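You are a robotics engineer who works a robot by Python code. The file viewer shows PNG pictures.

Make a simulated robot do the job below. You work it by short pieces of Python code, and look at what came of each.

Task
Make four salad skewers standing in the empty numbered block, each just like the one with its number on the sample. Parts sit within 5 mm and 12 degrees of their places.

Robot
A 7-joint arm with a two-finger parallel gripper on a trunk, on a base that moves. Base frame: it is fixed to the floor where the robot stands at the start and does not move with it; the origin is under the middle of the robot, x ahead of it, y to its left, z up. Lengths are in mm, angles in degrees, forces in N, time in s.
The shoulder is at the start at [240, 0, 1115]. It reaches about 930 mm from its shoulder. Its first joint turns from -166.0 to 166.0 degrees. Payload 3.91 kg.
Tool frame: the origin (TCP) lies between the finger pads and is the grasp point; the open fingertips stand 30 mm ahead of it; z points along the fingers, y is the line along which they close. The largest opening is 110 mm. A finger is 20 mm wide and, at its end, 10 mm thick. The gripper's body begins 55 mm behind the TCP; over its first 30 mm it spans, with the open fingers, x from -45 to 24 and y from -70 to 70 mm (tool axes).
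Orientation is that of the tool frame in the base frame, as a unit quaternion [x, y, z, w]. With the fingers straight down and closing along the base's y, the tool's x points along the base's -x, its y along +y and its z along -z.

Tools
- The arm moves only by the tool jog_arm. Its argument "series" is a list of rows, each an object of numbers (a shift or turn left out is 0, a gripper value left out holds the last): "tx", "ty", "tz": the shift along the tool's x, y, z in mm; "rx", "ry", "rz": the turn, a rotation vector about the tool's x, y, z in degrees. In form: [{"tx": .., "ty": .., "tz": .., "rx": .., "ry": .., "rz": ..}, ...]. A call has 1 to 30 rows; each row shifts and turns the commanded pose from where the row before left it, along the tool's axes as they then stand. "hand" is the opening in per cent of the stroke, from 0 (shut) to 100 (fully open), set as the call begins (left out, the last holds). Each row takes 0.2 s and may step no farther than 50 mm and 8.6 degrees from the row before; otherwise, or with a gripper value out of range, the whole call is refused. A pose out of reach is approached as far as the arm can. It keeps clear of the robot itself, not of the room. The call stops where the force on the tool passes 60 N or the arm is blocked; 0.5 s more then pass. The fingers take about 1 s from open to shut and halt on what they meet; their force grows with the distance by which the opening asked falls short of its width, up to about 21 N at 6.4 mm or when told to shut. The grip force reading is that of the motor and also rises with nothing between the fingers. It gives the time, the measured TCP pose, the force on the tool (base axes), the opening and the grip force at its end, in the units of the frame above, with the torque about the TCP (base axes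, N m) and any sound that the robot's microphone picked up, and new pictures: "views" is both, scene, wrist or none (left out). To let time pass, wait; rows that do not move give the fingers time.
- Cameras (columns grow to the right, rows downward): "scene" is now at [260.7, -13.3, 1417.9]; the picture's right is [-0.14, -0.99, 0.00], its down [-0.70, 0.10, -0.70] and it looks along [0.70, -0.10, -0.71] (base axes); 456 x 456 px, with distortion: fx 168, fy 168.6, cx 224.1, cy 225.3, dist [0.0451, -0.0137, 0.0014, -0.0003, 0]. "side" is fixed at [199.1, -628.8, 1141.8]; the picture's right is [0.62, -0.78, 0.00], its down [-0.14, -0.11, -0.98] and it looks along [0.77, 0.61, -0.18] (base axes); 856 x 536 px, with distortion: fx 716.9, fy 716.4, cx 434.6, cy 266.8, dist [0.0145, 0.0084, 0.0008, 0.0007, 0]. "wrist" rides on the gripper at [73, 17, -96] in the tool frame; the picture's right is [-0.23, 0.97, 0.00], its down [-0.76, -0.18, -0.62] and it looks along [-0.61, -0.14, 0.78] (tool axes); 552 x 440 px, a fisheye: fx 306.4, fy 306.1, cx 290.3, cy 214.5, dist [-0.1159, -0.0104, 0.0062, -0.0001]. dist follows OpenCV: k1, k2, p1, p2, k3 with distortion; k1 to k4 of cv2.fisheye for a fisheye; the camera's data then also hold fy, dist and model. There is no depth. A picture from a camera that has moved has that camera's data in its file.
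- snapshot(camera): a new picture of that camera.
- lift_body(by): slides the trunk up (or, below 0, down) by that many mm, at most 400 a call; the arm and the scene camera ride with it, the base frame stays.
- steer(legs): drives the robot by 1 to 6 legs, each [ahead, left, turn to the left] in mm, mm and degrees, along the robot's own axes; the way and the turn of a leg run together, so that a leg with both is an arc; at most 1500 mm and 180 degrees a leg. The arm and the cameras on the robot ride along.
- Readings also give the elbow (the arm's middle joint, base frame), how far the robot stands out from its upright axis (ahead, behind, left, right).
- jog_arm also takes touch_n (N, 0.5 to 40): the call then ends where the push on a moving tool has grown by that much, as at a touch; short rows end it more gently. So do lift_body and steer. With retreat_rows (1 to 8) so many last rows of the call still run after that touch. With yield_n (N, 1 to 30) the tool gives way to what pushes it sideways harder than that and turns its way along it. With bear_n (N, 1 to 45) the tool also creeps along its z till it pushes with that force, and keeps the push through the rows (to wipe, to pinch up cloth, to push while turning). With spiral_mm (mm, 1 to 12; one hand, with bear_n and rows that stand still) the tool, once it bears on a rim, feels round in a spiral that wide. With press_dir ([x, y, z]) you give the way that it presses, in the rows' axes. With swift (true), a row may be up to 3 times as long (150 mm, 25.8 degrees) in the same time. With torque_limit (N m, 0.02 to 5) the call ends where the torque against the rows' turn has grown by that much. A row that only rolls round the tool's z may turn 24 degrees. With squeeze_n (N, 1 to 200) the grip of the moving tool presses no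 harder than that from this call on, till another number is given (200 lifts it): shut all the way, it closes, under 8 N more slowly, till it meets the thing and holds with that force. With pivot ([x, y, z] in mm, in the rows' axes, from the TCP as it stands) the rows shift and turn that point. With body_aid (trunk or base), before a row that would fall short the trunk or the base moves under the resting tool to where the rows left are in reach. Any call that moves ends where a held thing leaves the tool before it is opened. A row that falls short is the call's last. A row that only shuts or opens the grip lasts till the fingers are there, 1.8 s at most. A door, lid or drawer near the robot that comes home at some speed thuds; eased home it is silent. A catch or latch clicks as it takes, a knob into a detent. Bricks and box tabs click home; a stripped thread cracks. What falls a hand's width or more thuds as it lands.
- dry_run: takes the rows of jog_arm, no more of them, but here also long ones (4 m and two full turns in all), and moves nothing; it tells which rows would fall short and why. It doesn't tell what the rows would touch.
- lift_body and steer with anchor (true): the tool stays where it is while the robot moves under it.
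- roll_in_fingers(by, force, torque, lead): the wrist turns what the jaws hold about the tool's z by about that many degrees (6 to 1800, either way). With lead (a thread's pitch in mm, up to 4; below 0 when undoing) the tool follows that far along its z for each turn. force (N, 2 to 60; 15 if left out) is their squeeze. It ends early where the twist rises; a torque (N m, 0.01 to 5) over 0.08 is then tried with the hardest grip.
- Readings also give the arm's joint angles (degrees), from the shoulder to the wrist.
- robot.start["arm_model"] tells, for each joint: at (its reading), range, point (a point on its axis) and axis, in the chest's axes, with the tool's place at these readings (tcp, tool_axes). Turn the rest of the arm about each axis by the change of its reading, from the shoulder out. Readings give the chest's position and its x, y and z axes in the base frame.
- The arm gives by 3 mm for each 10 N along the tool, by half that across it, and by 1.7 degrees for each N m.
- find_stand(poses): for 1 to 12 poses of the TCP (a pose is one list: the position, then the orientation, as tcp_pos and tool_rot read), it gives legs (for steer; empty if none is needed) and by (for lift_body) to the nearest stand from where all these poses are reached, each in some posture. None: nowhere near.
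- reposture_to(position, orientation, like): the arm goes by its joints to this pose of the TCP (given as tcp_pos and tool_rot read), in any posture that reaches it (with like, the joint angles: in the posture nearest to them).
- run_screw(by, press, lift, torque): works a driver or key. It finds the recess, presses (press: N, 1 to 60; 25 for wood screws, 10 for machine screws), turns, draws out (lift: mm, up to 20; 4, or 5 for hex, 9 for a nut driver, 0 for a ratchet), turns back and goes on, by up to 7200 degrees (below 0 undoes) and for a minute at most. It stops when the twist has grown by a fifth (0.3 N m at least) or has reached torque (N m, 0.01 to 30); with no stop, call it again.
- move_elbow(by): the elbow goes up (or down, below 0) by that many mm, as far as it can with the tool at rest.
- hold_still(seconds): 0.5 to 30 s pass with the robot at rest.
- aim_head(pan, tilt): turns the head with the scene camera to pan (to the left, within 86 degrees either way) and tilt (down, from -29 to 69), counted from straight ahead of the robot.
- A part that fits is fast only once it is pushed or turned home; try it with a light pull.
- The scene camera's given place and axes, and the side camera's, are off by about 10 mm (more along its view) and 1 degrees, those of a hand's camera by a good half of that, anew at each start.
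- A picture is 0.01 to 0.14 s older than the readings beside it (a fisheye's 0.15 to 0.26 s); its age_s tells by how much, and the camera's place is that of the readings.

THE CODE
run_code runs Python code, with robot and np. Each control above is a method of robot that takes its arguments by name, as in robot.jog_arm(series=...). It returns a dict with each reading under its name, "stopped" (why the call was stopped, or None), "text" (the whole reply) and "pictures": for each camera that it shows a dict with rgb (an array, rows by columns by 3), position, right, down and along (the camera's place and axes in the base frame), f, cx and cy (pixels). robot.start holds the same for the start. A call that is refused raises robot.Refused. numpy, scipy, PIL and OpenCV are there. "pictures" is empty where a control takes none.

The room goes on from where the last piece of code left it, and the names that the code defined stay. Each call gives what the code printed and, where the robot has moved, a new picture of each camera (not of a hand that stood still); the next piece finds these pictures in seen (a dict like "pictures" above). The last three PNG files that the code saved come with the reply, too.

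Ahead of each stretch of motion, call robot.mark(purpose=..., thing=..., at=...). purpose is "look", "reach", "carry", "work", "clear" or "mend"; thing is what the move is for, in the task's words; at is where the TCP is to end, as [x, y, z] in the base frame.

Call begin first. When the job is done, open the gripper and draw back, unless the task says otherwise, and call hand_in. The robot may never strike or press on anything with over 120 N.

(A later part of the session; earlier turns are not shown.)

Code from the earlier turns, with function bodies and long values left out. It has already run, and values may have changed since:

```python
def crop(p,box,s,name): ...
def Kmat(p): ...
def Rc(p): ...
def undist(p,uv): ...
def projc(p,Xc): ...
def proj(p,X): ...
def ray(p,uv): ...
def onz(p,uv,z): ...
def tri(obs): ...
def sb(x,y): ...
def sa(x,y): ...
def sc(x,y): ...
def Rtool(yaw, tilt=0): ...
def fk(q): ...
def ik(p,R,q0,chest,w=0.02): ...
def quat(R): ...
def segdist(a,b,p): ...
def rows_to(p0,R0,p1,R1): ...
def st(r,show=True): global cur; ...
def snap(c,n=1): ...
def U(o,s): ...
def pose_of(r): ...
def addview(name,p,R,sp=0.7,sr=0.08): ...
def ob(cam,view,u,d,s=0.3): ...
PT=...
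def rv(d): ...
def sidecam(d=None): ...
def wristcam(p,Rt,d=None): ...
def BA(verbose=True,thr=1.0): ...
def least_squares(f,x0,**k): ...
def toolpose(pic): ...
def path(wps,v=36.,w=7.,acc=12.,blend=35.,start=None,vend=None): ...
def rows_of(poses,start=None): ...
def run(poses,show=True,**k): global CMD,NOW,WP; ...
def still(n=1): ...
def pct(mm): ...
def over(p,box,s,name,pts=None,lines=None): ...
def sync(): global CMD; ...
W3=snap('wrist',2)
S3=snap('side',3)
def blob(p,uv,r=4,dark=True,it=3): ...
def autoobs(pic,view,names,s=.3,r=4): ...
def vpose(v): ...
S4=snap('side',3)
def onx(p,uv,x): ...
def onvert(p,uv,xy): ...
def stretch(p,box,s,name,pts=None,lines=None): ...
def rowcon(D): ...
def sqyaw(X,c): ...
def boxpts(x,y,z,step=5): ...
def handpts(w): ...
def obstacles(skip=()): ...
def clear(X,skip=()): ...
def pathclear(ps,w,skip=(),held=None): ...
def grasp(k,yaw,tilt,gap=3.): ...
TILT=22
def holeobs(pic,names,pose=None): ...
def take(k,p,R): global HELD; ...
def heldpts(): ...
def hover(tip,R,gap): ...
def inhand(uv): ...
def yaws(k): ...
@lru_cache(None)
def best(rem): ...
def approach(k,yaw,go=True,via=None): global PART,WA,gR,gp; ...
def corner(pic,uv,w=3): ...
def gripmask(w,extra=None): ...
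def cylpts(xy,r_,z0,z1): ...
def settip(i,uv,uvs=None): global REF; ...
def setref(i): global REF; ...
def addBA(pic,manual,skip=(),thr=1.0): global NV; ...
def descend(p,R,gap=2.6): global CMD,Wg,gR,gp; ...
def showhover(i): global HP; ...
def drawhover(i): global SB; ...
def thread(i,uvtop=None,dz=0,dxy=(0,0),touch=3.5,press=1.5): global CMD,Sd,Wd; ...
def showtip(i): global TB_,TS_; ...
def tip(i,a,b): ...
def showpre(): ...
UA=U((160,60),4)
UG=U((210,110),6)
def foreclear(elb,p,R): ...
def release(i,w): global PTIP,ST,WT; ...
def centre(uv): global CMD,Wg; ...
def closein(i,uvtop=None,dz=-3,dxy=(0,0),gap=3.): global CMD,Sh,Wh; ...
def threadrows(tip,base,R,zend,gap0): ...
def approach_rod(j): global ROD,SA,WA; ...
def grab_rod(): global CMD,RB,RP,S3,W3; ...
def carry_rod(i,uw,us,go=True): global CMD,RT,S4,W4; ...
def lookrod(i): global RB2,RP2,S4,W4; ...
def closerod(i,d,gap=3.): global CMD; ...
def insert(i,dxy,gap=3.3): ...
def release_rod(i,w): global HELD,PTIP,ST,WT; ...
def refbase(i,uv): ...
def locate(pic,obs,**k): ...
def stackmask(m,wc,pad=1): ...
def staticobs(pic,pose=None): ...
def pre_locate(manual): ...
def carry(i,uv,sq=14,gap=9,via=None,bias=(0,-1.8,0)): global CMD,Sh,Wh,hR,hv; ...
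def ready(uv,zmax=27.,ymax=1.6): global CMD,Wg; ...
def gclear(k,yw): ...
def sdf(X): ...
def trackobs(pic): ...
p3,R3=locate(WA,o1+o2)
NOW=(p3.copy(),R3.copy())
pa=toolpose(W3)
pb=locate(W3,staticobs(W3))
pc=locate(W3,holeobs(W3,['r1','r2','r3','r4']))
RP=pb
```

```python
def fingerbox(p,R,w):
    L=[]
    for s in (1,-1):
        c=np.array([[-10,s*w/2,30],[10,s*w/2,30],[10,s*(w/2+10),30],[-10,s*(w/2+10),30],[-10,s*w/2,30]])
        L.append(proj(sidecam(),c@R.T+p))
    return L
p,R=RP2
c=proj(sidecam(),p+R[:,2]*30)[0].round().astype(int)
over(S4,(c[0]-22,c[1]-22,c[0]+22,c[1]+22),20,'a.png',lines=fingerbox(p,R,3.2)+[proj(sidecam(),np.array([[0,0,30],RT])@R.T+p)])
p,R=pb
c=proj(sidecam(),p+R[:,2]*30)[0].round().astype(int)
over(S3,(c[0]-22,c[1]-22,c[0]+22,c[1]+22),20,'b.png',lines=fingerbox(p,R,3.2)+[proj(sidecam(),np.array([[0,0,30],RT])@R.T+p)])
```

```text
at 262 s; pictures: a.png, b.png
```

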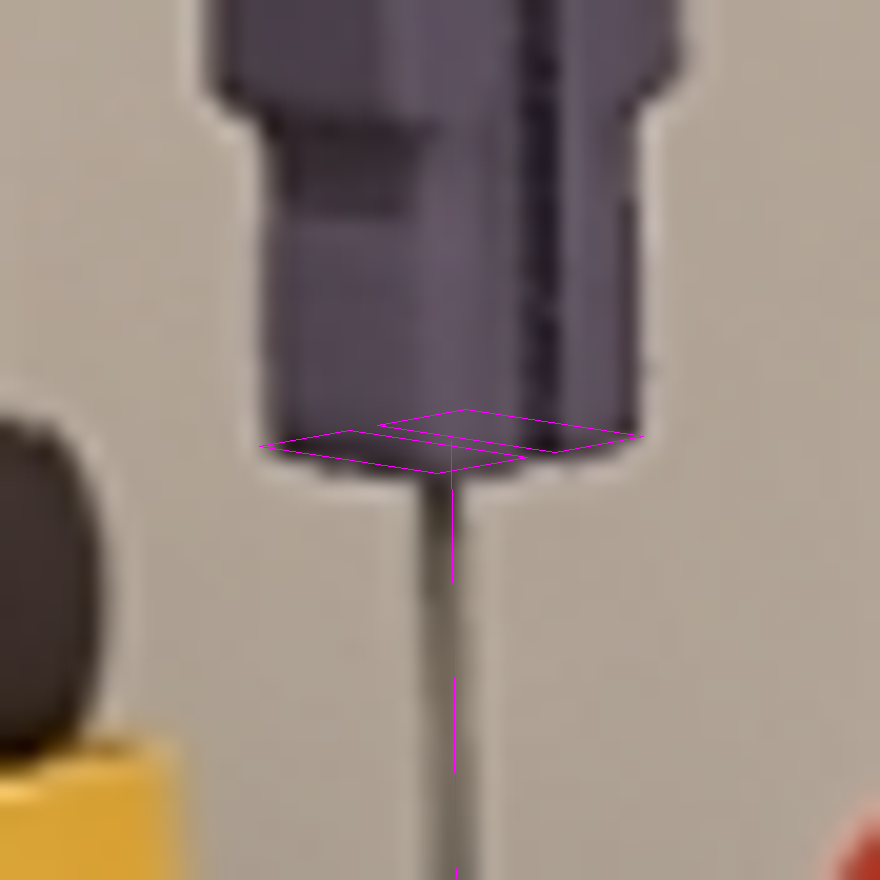

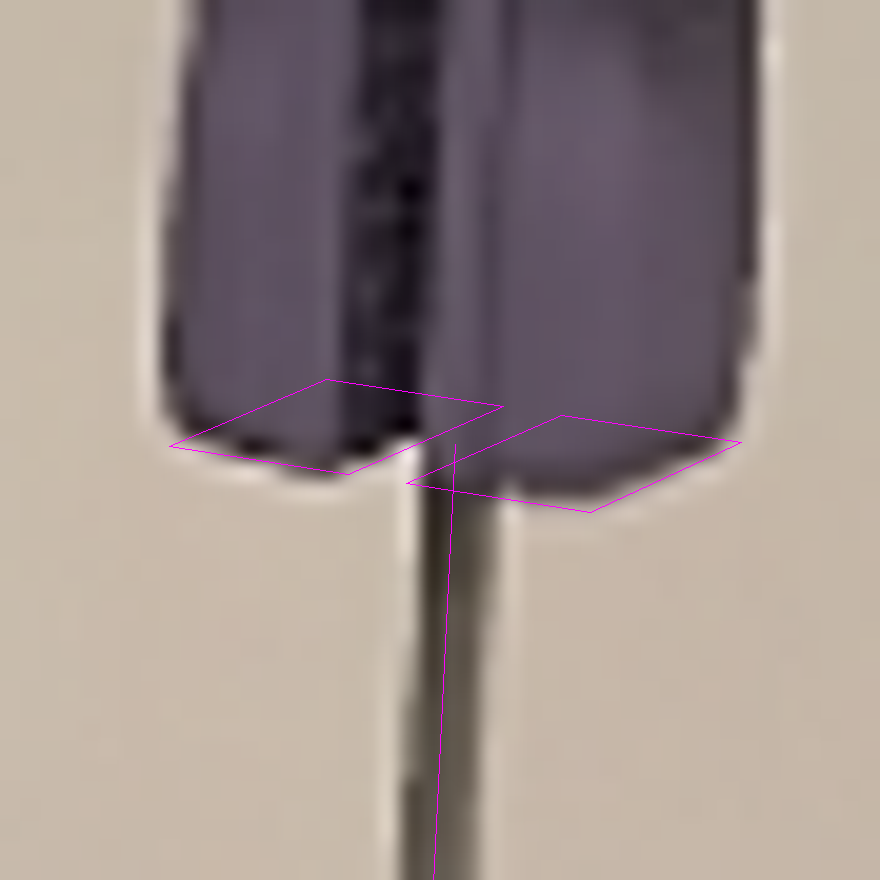

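```python
closerod(1,(-1.7,-3.5,-15.4))
p,R=RP2
c=proj(sidecam(),p+R[:,2]*30)[0].round().astype(int)
over(S4,(c[0]-22,c[1]-22,c[0]+22,c[1]+22),20,'c.png',lines=fingerbox(p,R,3.2)+[proj(sidecam(),np.array([[0,0,30],RT])@R.T+p)])
```

```text
t 262.7 tcp [945.9, 259.5, 972.0] [0.738, -0.675, 0.002, 0.0] F [0.7, -0.2, 0.1] T [0.03, 0.02, 0.01] w 3.2 ff 21.2 q [-76.0, 100.2, 97.0, 95.2, 80.3, 82.0, 67.1] elb [593.3, 334.9, 1222.5] chest [375.8, -0.4, 1161.8] STOP None
   rows 5 now [946.27 261.54 973.31] now-cmd [ 0.6  -1.46  1.79] [-0.1  -0.19  0.02]
    ["joints allow a turn about the tool's z of: [100.0, -250.0]"]
locate [-1.14  0.55  0.14  0.05  0.1   0.  ] res px [[0.0, 0.0]]
hole px [288.14 114.25] hole-tip [ 0.33  1.01 -4.93] rot [-0.05 -0.1   0.02]
at 263 s; pictures: scene, wrist, side, a.png, b.png, c.png
```

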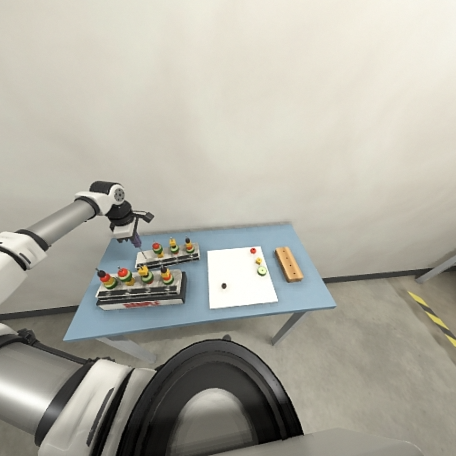

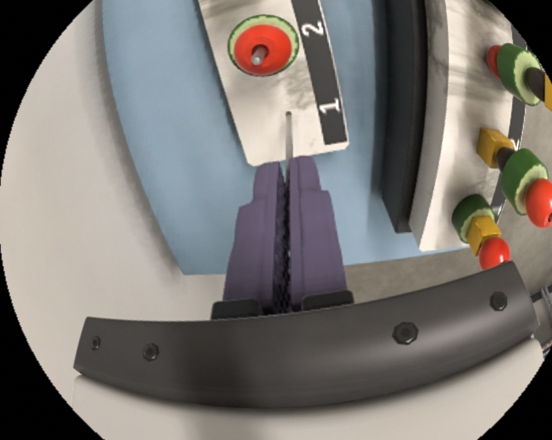

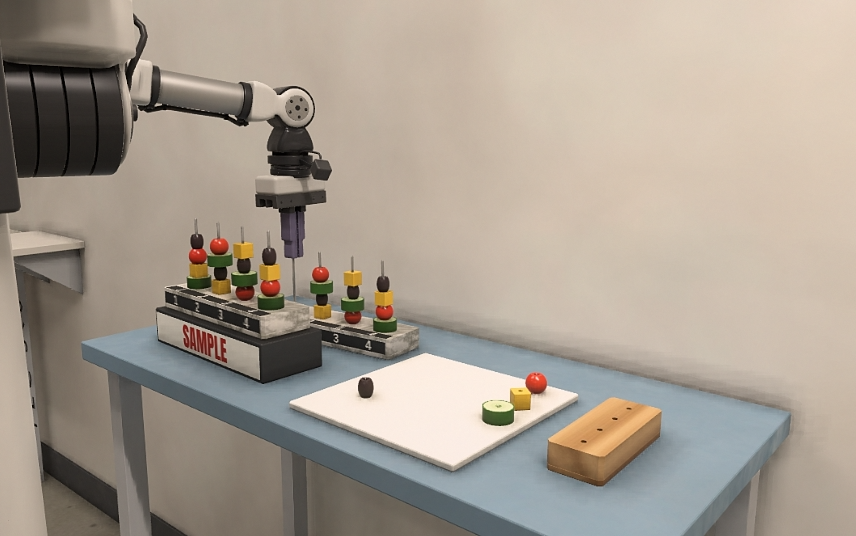

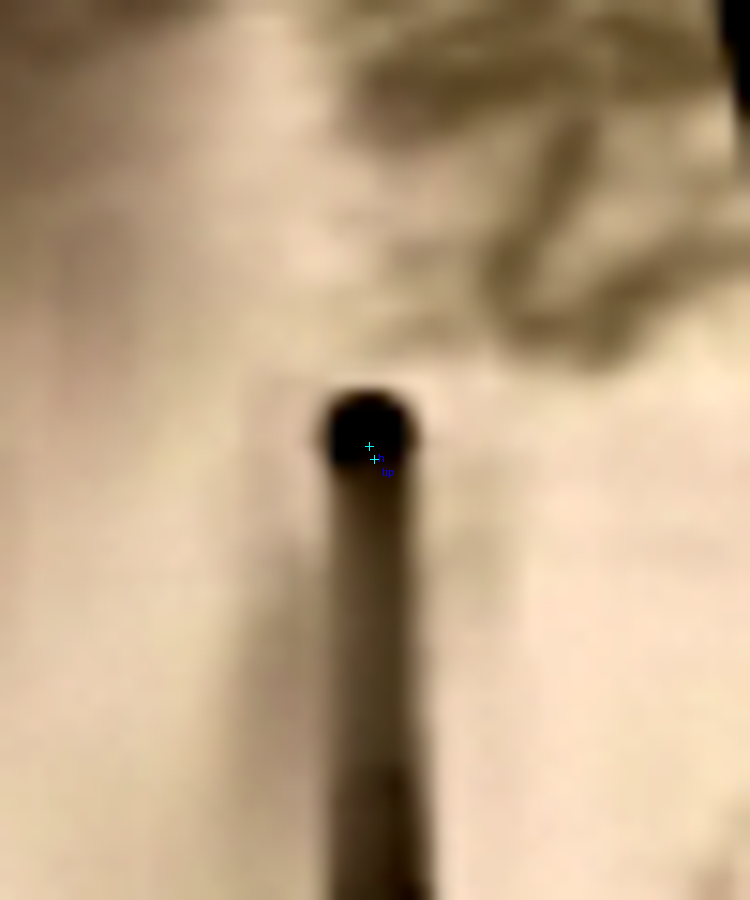

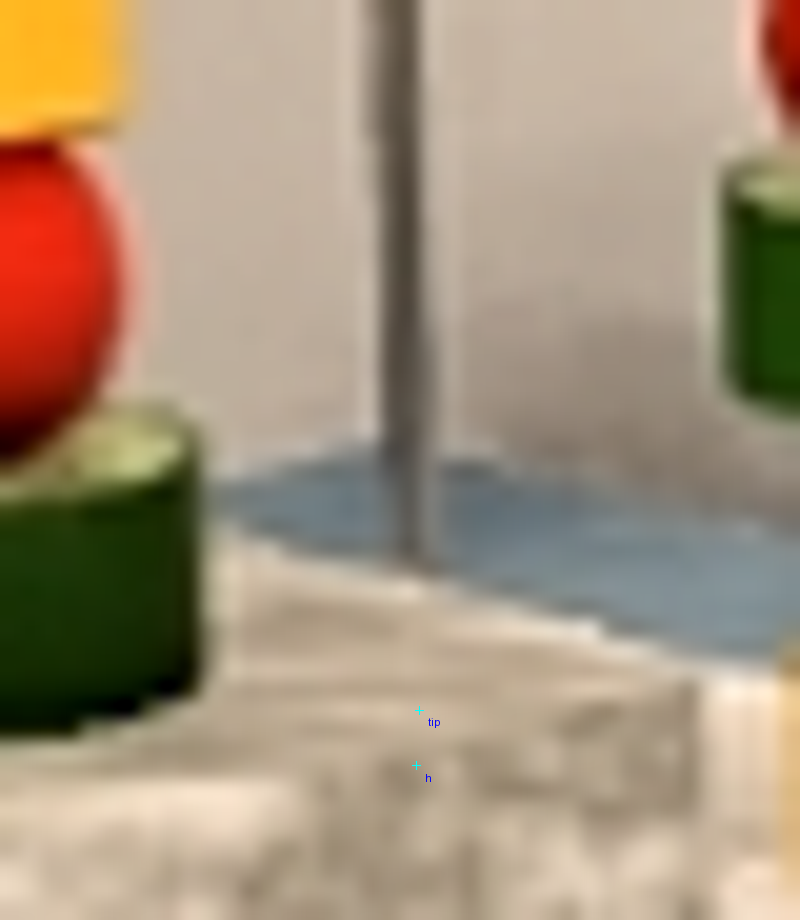

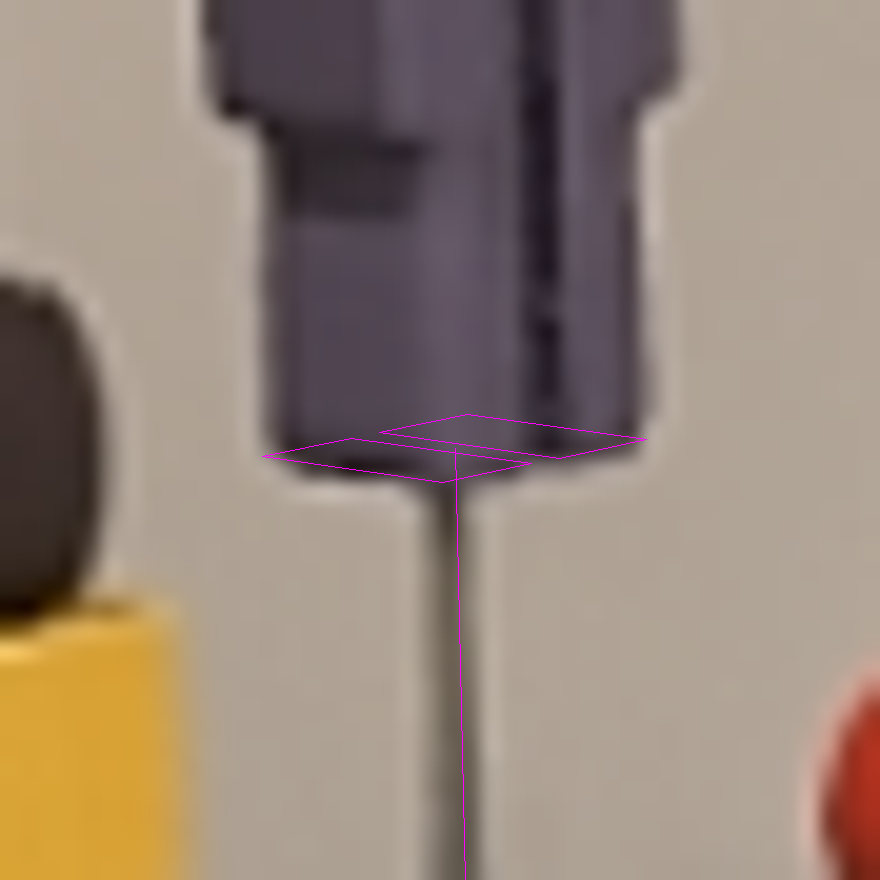

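```python
insert(1,(0.2,-0.4),3.7)
```

```text
t 266.9 tcp [945.4, 258.8, 944.5] [0.74, -0.672, 0.003, 0.002] F [-0.1, 1.2, 0.3] T [0.07, -0.02, -0.01] w 3.2 ff 21.0 q [-75.6, 98.1, 99.2, 95.1, 82.3, 79.9, 66.4] elb [596.2, 337.6, 1206.1] chest [375.5, -0.5, 1161.7] STOP stopped in row 18: the force on the tool changed by as much as was asked; the commanded pose now lies on the row's line, as far along as the tool got
   rows 18 now [946.04 261.26 944.62] now-cmd [ 0.17 -1.34  7.11] [-0.32 -0.2   0.52]
    ["joints allow a turn about the tool's z of: [100.0, -250.0]", "stopped in row 18: the force on the tool changed by as much as was asked; the commanded pose now lies on the row's line, as far along as the tool got"]
went down 28.68609087048719 depth 24.986090870487192
at 267 s; pictures: scene, wrist, side, a.png, b.png
```

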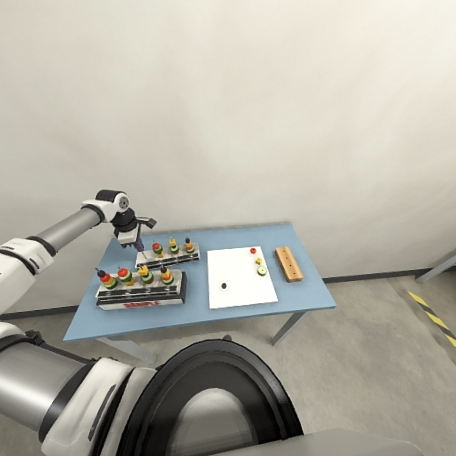

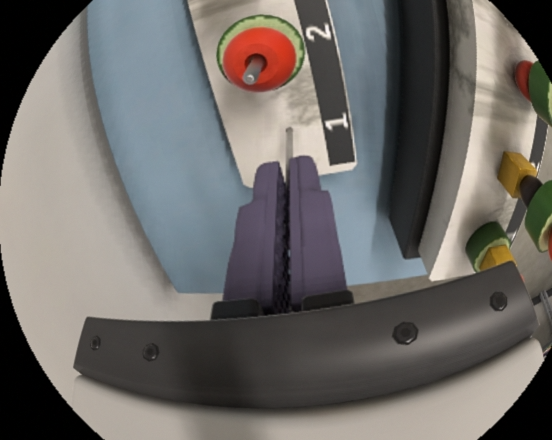

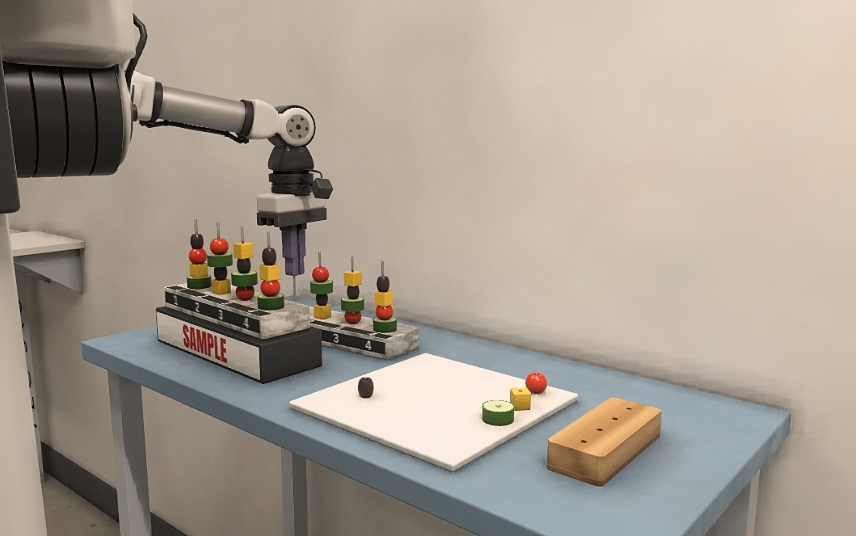

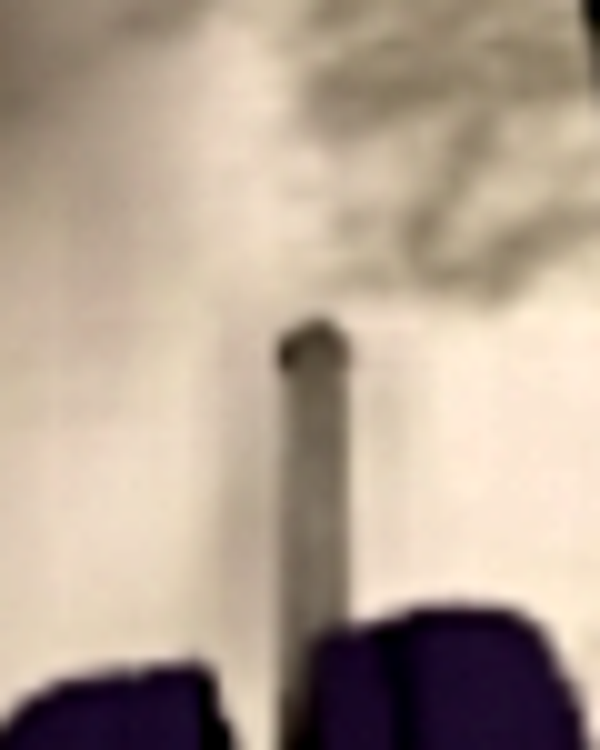

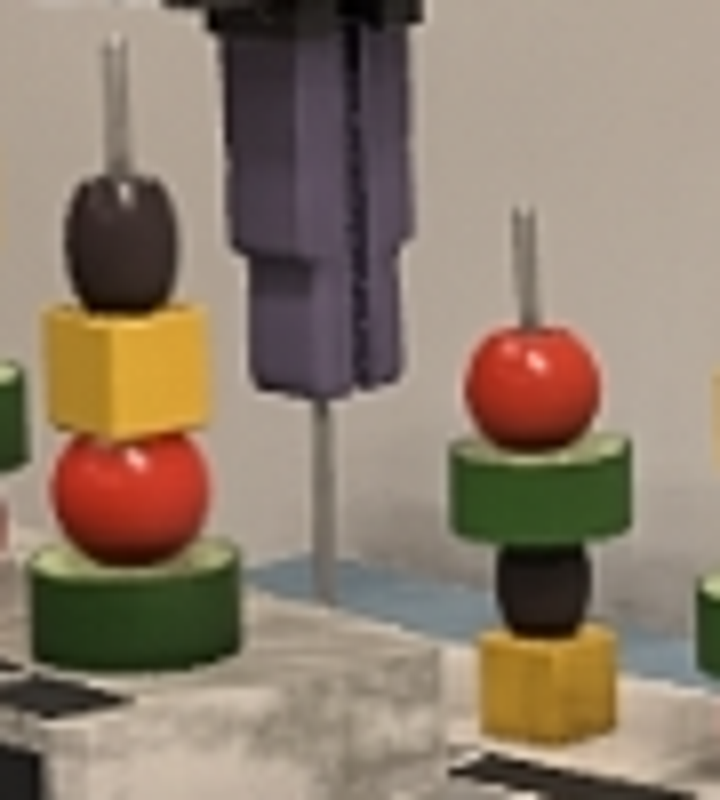

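```python
for y in (95,110,120,125,130,140): print(y,gclear('KD',y))
for y in (47,137): print(y,gclear('CD',y))
print(PT['KD'],PT['CD'],PT['TD'])
```

```text
95 (np.float64(-0.3), 'CD')
110 (np.float64(-1.5), 'CD')
120 (np.float64(1.3), 'CD')
125 (np.float64(3.6), 'CD')
130 (np.float64(6.2), 'CD')
140 (np.float64(11.9), 'CD')
47 (np.float64(5.5), 'KD')
137 (np.float64(4.0), 'KD')
[ 830.2  -212.91  845.95] [ 877.09 -212.44  850.13] [ 931.   -202.09  853.07]
at 267 s; pictures: none, as the robot has not moved
```

```python
for y in (40,45,50,55,60,65): print(y,gclear('KD',y))
release_rod(1,46)
for y in (50,140): approach('KD',y,go=False)
```

```text
40 (np.float64(6.0), 'CD')
45 (np.float64(3.7), 'CD')
50 (np.float64(1.2), 'CD')
55 (np.float64(-0.6), 'CD')
60 (np.float64(-1.9), 'CD')
65 (np.float64(-3.0), 'CD')
8 [(18, 'rod1'), (18, 'rod1'), (18, 'rod1'), (18, 'rod1'), (18, 'rod1'), (20, 'rod1'), (22, 'rod1'), (23, 'rod1')]
t 269.6 tcp [945.5, 272.1, 1000.5] [0.723, -0.664, 0.141, 0.13] F [0.4, 0.6, -0.9] T [-0.01, -0.01, 0.02] w 46.0 ff 0.1 q [-79.0, 93.4, 89.5, 84.3, 64.9, 87.0, 80.3] elb [577.4, 345.6, 1180.6] chest [375.6, -0.5, 1161.8] STOP None
   rows 8 now [ 944.45  273.88 1000.48] now-cmd [ 0.   -0.02 -1.52] [ 0.06 -0.01 -0.09]
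    ["joints allow a turn about the tool's z of: [90.0, -270.0]"]
locate [ 0.05  1.2   0.22  0.13 -0.   -0.02] res px [[0.0, 0.1]]
ref-cmd [ 0.06  1.17 -1.3 ]
17 clear [(23, 'rod1'), (28, 'rod1'), (25, 'rod2'), (23, 'rod2'), (22, 'rod3'), (25, 'rod3'), (22, 'rod4'), (33, 'rod4'), (60, 'rod4'), (70, 'rod4'), (87, 'rod4'), (93, 'board'), (72, 'TD'), (51, 'CD'), (35, 'CD'), (19, 'CD'), (14, 'CD')] every row is in reach
NOT MOVED
17 clear [(23, 'rod1'), (29, 'rod1'), (25, 'rod2'), (23, 'rod2'), (22, 'rod3'), (26, 'rod4'), (22, 'rod4'), (35, 'rod4'), (60, 'rod4'), (62, 'rod4'), (69, 'rod4'), (92, 'board'), (72, 'KD'), (55, 'KD'), (40, 'KD'), (24, 'KD'), (19, 'KD')] every row is in reach
NOT MOVED
at 270 s; pictures: scene, wrist, side, b.png, c.png
```

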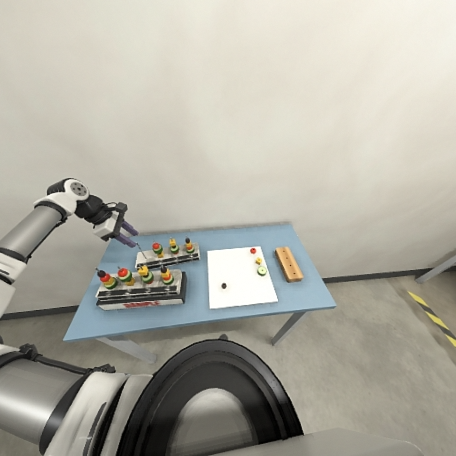

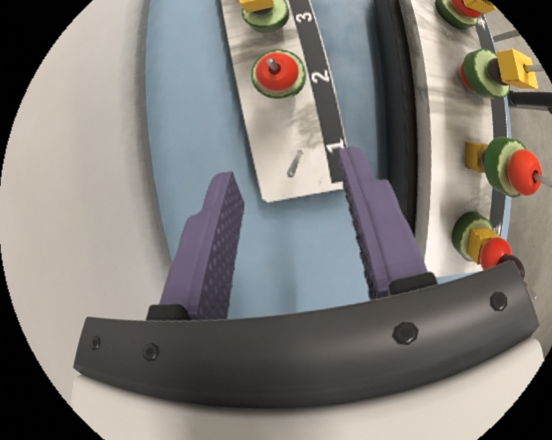

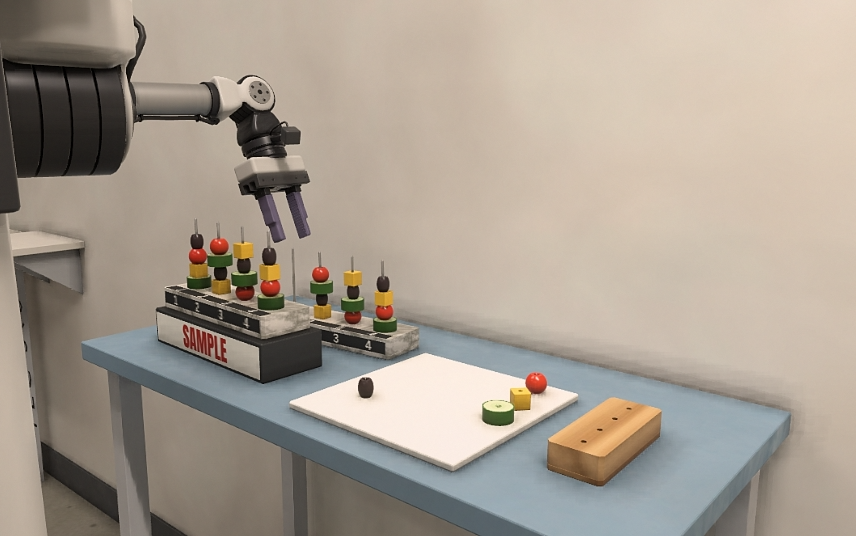

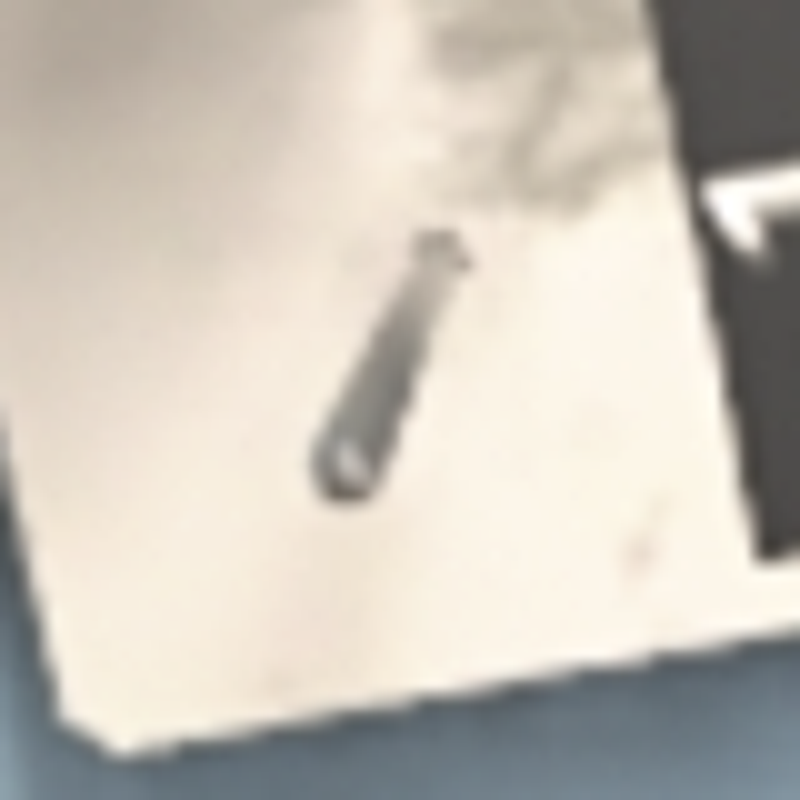

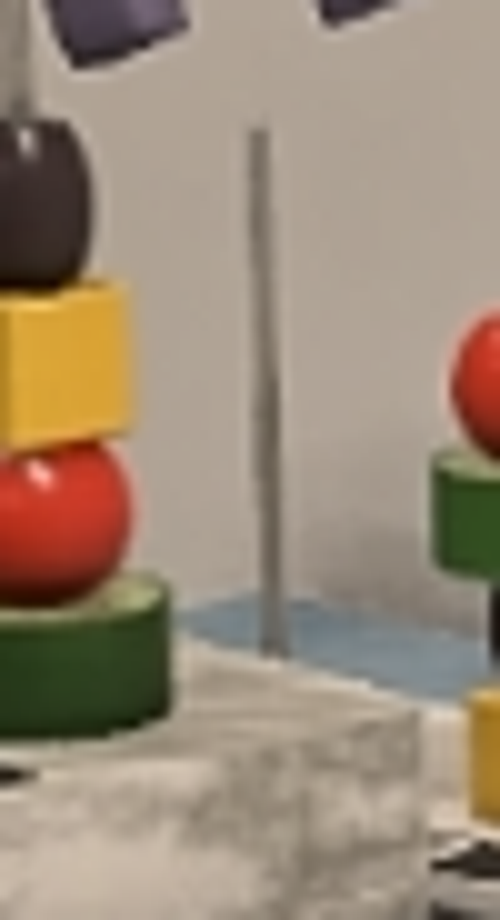

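```python
staticobs2=staticobs(REF['pic']); refbase(1,(441,257)); tip(1,(346,466),(259,128))
g_,R_,_=grasp('KD',137,TILT)
print(robot.dry_run(series=rows_of([(g_+[0,0,30],R_),(g_-[0,0,3],R_)]))['text'], gclear('KD',137))
approach('KD',137); showpre()
```

```text
locate [-0.01  1.21  0.08  0.13  0.   -0.05] res px [[-0.1, 0.1], [0.1, -0.0]]
tip [945.78 264.4  957.5 ] lean [  0.33   0.5  106.11] side res px [-0.09 -1.16]
every row is in reach (np.float64(10.1), 'CD')
17 clear [(23, 'rod1'), (29, 'rod1'), (25, 'rod2'), (23, 'rod2'), (22, 'rod3'), (26, 'rod4'), (22, 'rod4'), (34, 'rod4'), (59, 'rod4'), (62, 'rod4'), (69, 'rod4'), (92, 'rod4'), (72, 'KD'), (55, 'KD'), (40, 'KD'), (24, 'KD'), (19, 'KD')] every row is in reach
t 273.4 tcp [820.8, -207.8, 894.8] [0.912, -0.361, 0.179, 0.07] F [-0.1, 0.2, -0.1] T [0.0, 0.02, 0.02] w 46.0 ff 0.1 q [-36.7, 96.6, 107.2, 135.4, 118.4, 62.1, -63.6] elb [780.7, 188.6, 1192.8] chest [375.8, -0.5, 1161.8] STOP None
   rows 17 now [ 821.01 -207.94  894.01] now-cmd [-1.34 -2.34 -0.5 ] [ 0.18 -0.21 -0.16]
    ["joints allow a turn about the tool's z of: [250.0, -150.0]"]
at 273 s; pictures: scene, wrist, side, a.png
```

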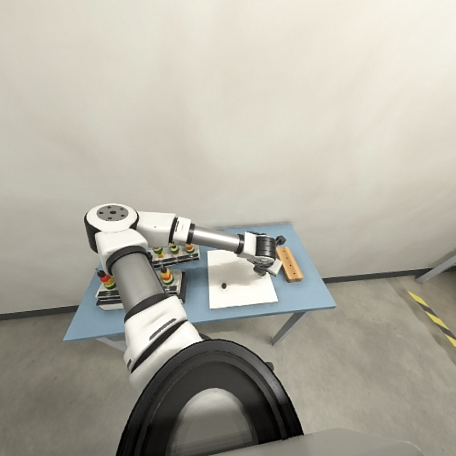

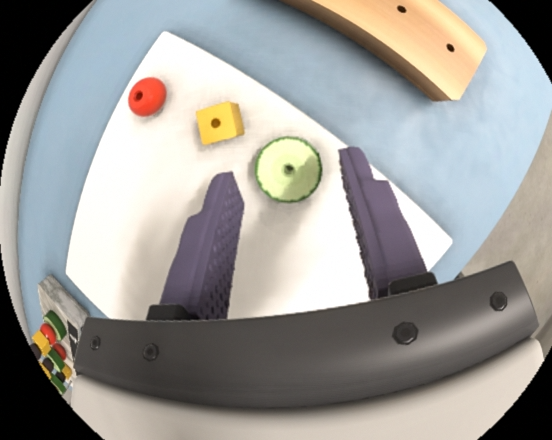

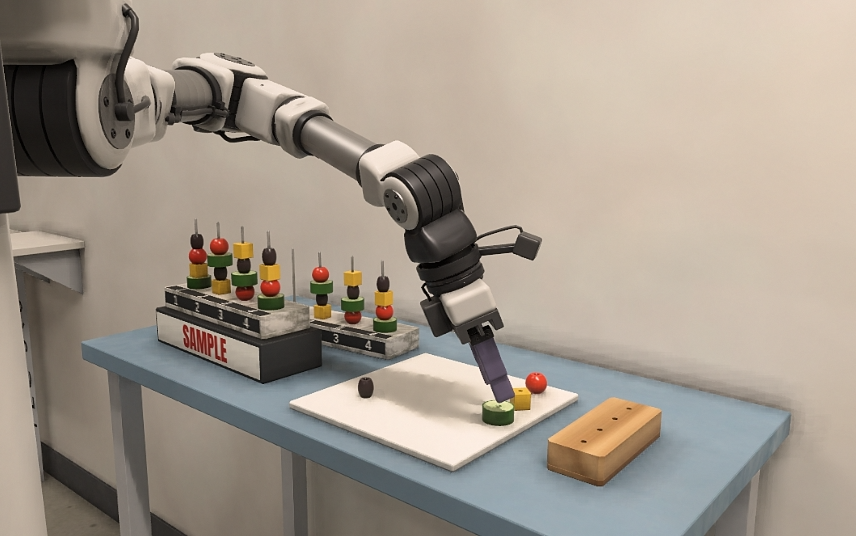

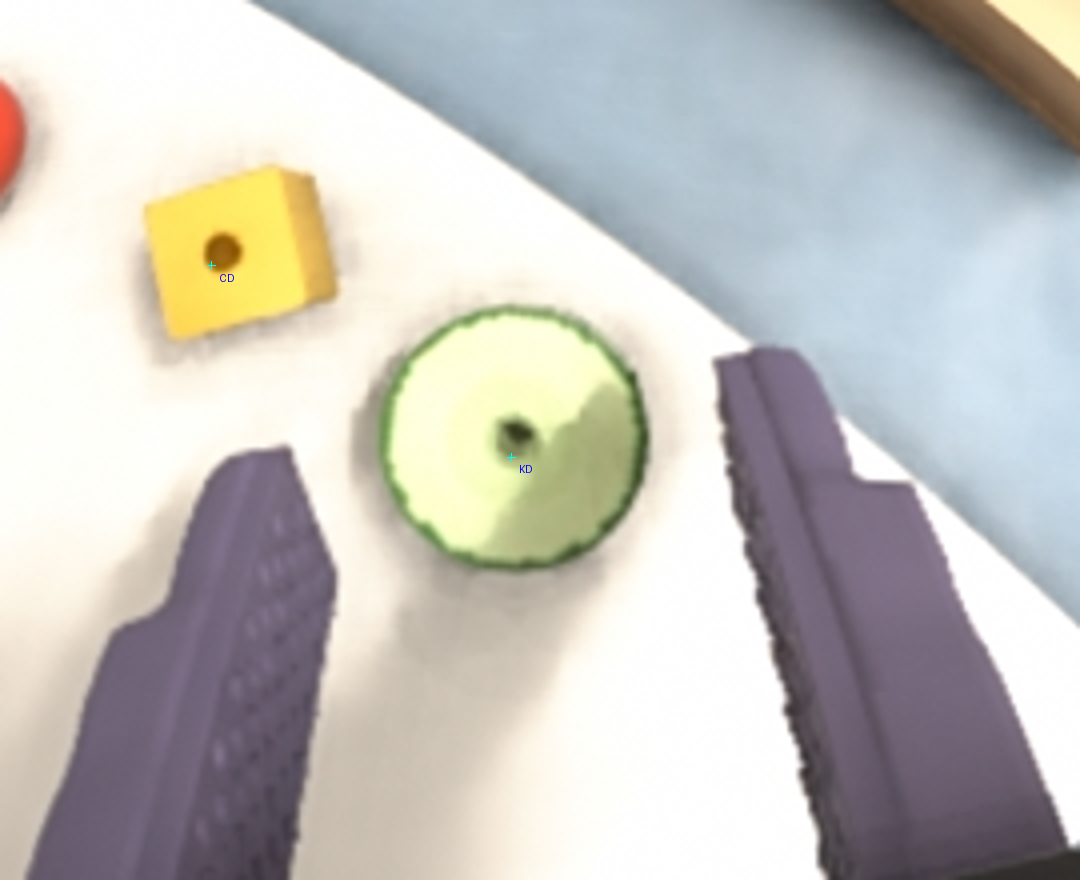

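```python
p,R=pre_locate(dict(KD=UA(516,438),CD=UA(223,251)))
print(p,NOW[0])
X=onz(wristcam(p,R),[UA(144,207),UA(278,165),UA(306,302),UA(174,342)],PT['CD'][2]); print(X,sqyaw(X,X.mean(0)))
p[2]=min(p[2],(p[2]+NOW[0][2])/2)
descend(p,R,2.8)
```

```text
locate [-0.9   1.75  3.64  0.04 -0.06 -0.03] res px [[-0.4, -0.3], [0.1, 0.1], [-0.0, -0.0]]
off [-2.25 -0.59  3.15]
[ 820.1  -206.18  897.65] [ 821.01 -207.94  894.01]
[[ 890.77 -211.62  850.13]
 [ 877.28 -226.19  850.13]
 [ 863.28 -212.87  850.13]
 [ 876.14 -198.3   850.13]] (np.float64(-42.52639884686068), array([19.68, 19.73, 19.23, 19.74]))
clear (np.float64(5.0), 'KD')
t 275.0 tcp [824.2, -207.0, 863.1] [0.913, -0.36, 0.176, 0.074] F [1.8, -1.0, -0.1] T [-0.01, 0.07, 0.02] w 46.0 ff 0.0 q [-36.2, 94.0, 111.6, 133.4, 122.8, 60.0, -63.9] elb [785.1, 185.5, 1174.3] chest [375.6, -0.4, 1161.4] STOP None
   rows 5 now [ 824.02 -206.24  861.95] now-cmd [ 1.62 -0.59 -2.35] [-0.26  0.31 -0.09]
    ["joints allow a turn about the tool's z of: [260.0, -170.0]"]
at 275 s; pictures: scene, wrist, side, a.png
```

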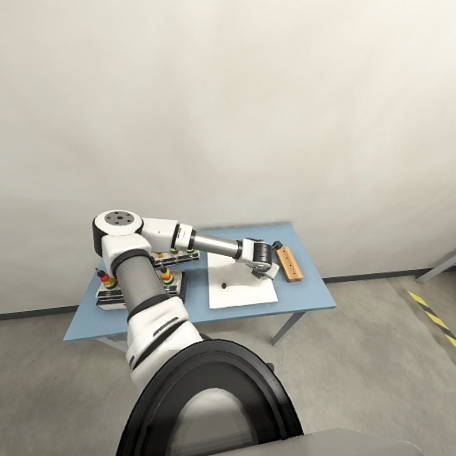

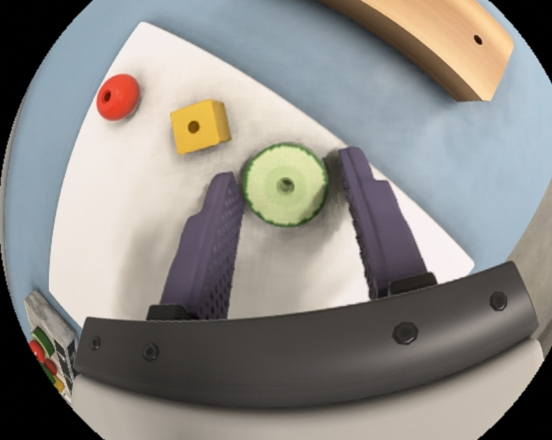

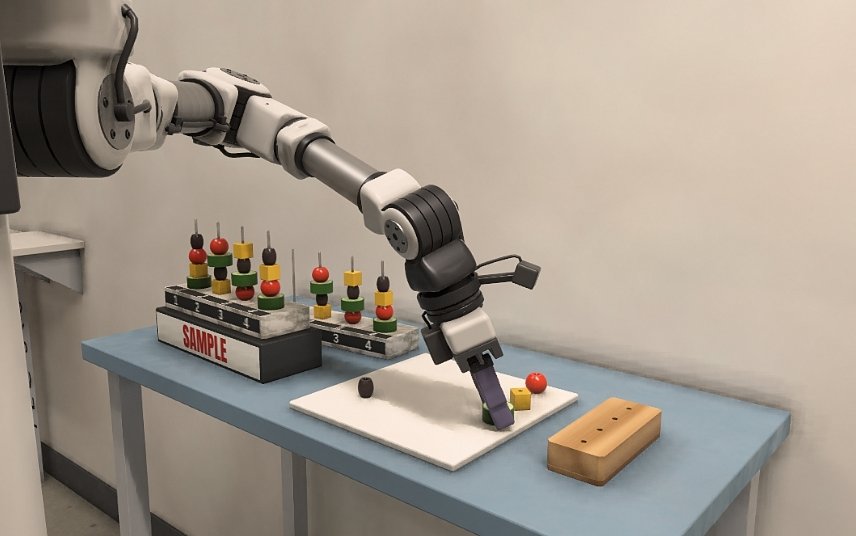

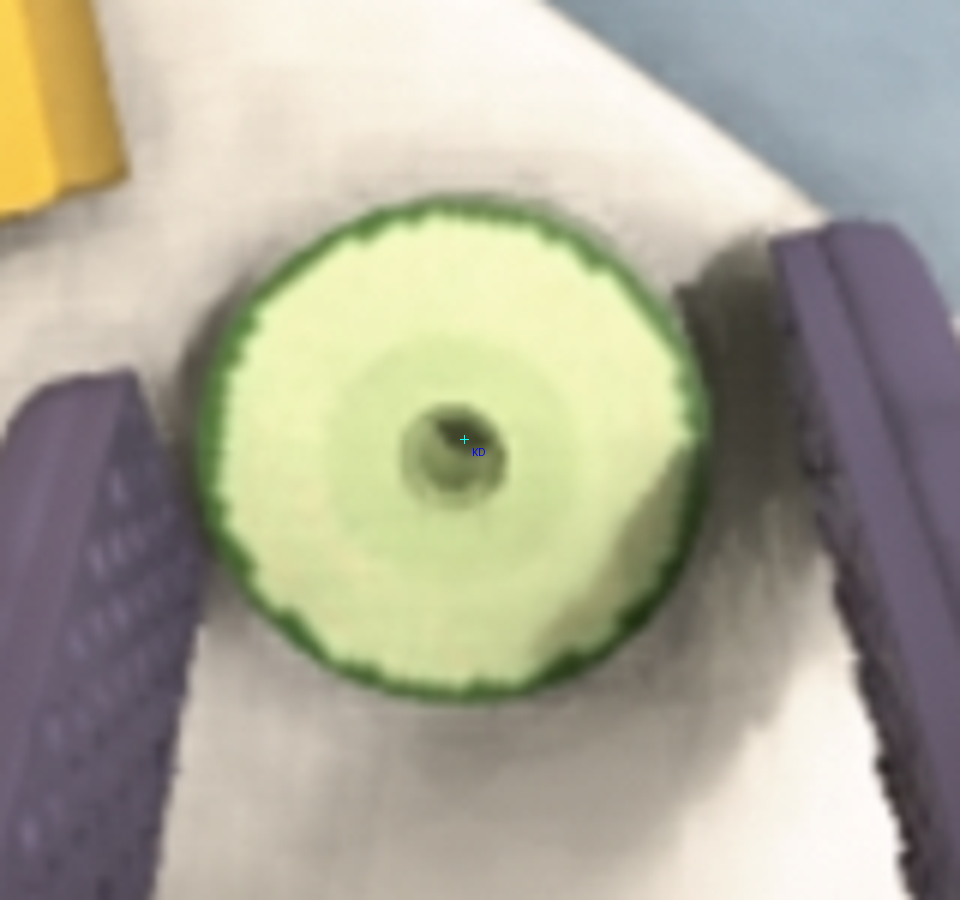

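```python
carry(1,UG(454,456),bias=(-1,-1.2,0)); print(foreclear(cur['elbow'],*NOW))
```

```text
locate [-1.5  -0.43  1.25 -0.   -0.1   0.06] res px [[-0.5, -0.3], [0.0, 0.1], [0.1, -0.1]]
grasp off [ 0.11 -1.02 -1.1 ]
top in tool [ 2.68 -0.77 19.7 ] axis [ 0.38  0.01 -0.93]
18 clear [(9, 'CD'), (9, 'CD'), (12, 'CD'), (22, 'CD'), (40, 'CD'), (60, 'CD'), (89, 'CD'), (69, 'rod4'), (66, 'rod4'), (52, 'rod4'), (24, 'rod4'), (22, 'rod4'), (22, 'rod3'), (22, 'rod3'), (22, 'rod2'), (22, 'rod1'), (16, 'rod1'), (9, 'rod1')] every row is in reach
t 279.8 tcp [943.9, 271.0, 999.3] [0.724, -0.663, 0.14, 0.13] F [-0.7, -0.2, 0.1] T [0.0, 0.01, 0.04] w 34.5 ff 12.3 q [-79.0, 94.3, 90.5, 84.4, 63.9, 86.1, 80.4] elb [578.8, 346.3, 1183.9] chest [375.7, -0.4, 1161.4] STOP None
   rows 19 now [946.17 272.85 999.92] now-cmd [ 2.3  -0.17 -0.34] [-0.01  0.06 -0.02]
    ["joints allow a turn about the tool's z of: [90.0, -270.0]"]
no marks
tracked 258 of 272 med 0.16 tip-bot by holes [-1.26  1.38 -9.17] by tracking [ 0.29 -0.63 -9.1 ] rot [ 0.01  0.13 -0.03]
176.85229210562147
at 280 s; pictures: scene, wrist, side, a.png, b.png
```

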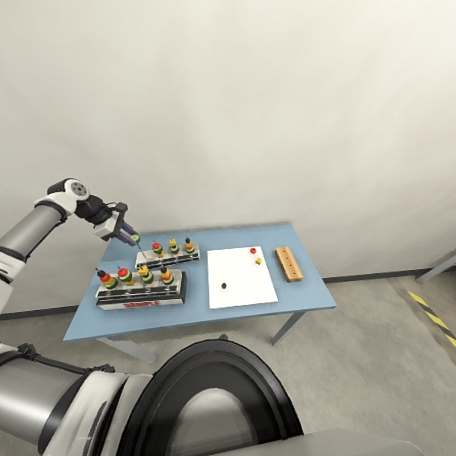

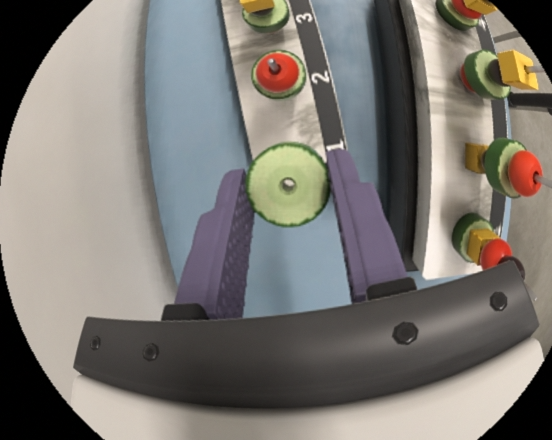

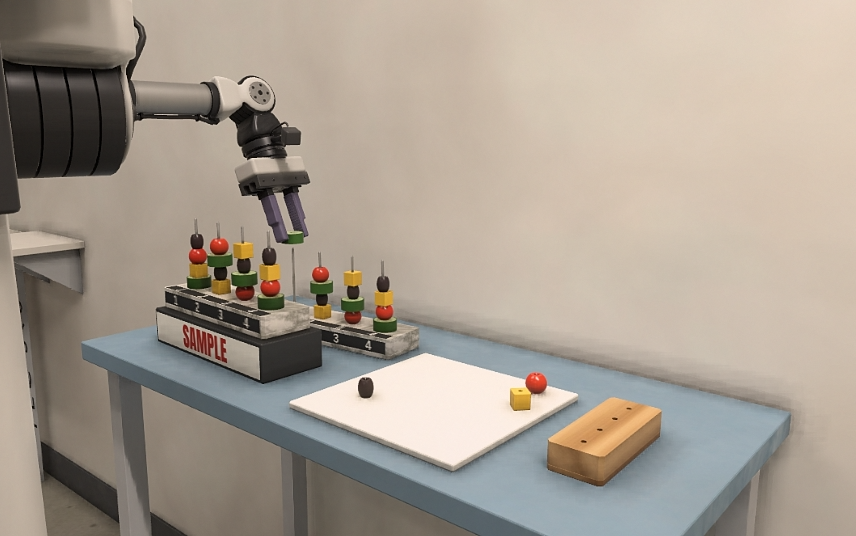

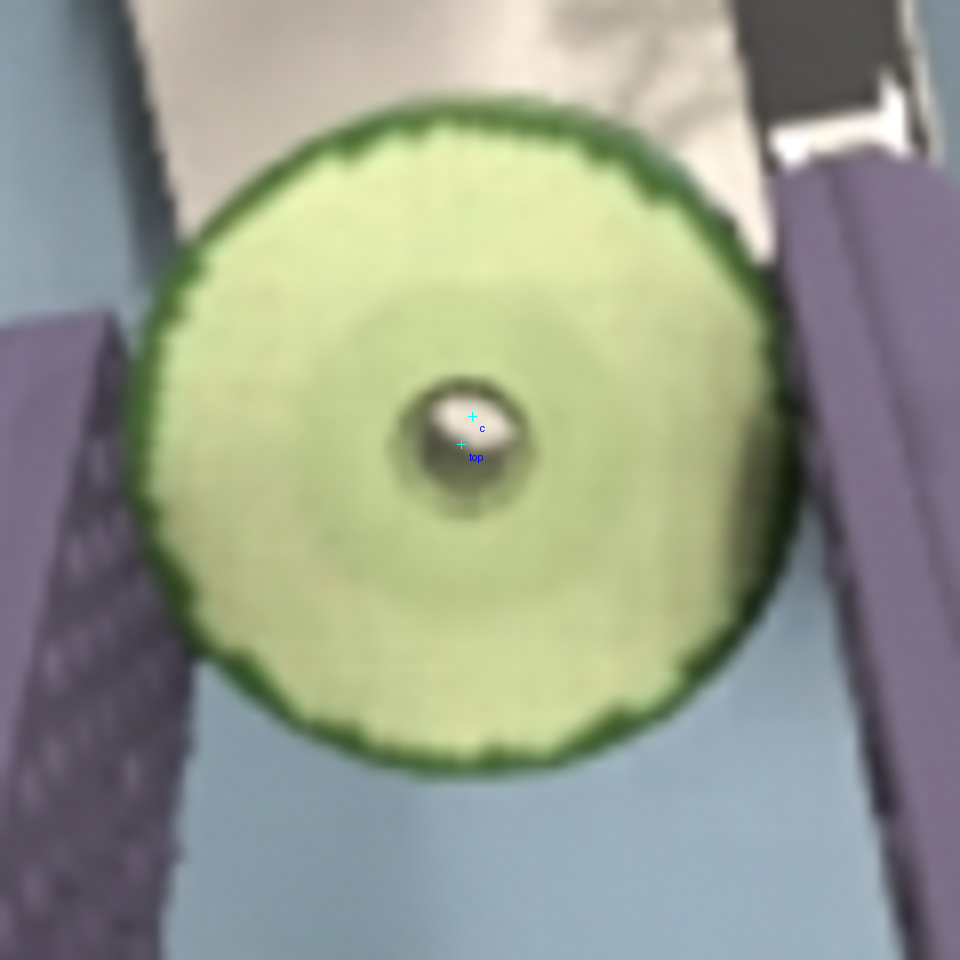

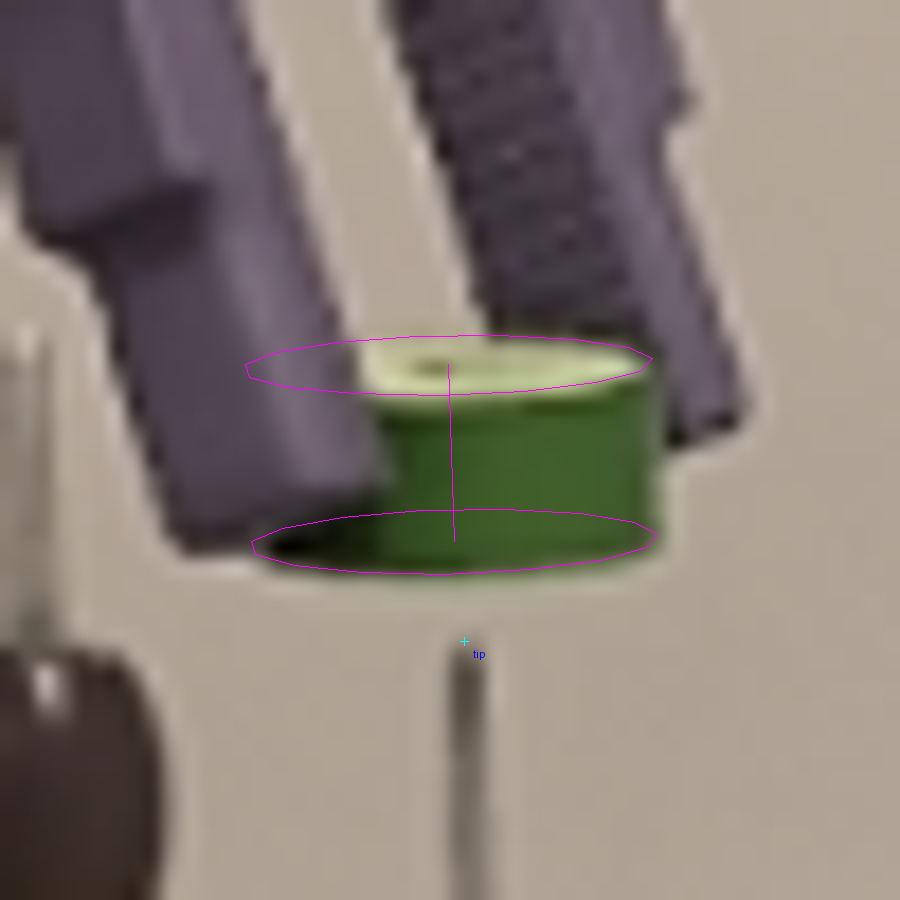

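```python
thread(1,(464,447),dz=-0.8); print(foreclear(cur['elbow'],*NOW))
```

```text
top in tool [ 2.54  0.17 19.64] was [ 2.68  0.05 19.7 ]
tip-bot [ 0.43 -0.77 -7.8 ]
19 (np.float64(18.5), 'samblk')
t 285.8 tcp [945.0, 270.2, 884.9] [0.724, -0.663, 0.14, 0.13] F [2.8, 0.4, 2.3] T [-0.03, -0.08, 0.0] w 34.5 ff 12.2 q [-78.5, 85.6, 97.9, 83.3, 71.2, 78.5, 83.5] elb [578.0, 342.4, 1130.4] chest [375.7, -0.5, 1161.4] STOP None
   rows 19 now [943.85 271.57 884.91] now-cmd [-0.52 -2.8   1.16] [-0.02  0.07  0.13]
    ["joints allow a turn about the tool's z of: [90.0, -280.0]"]
bottom z by reading 851.6589328436569 stack top 852.0
82.88554124384127
at 286 s; pictures: scene, wrist, side, a.png, b.png
```

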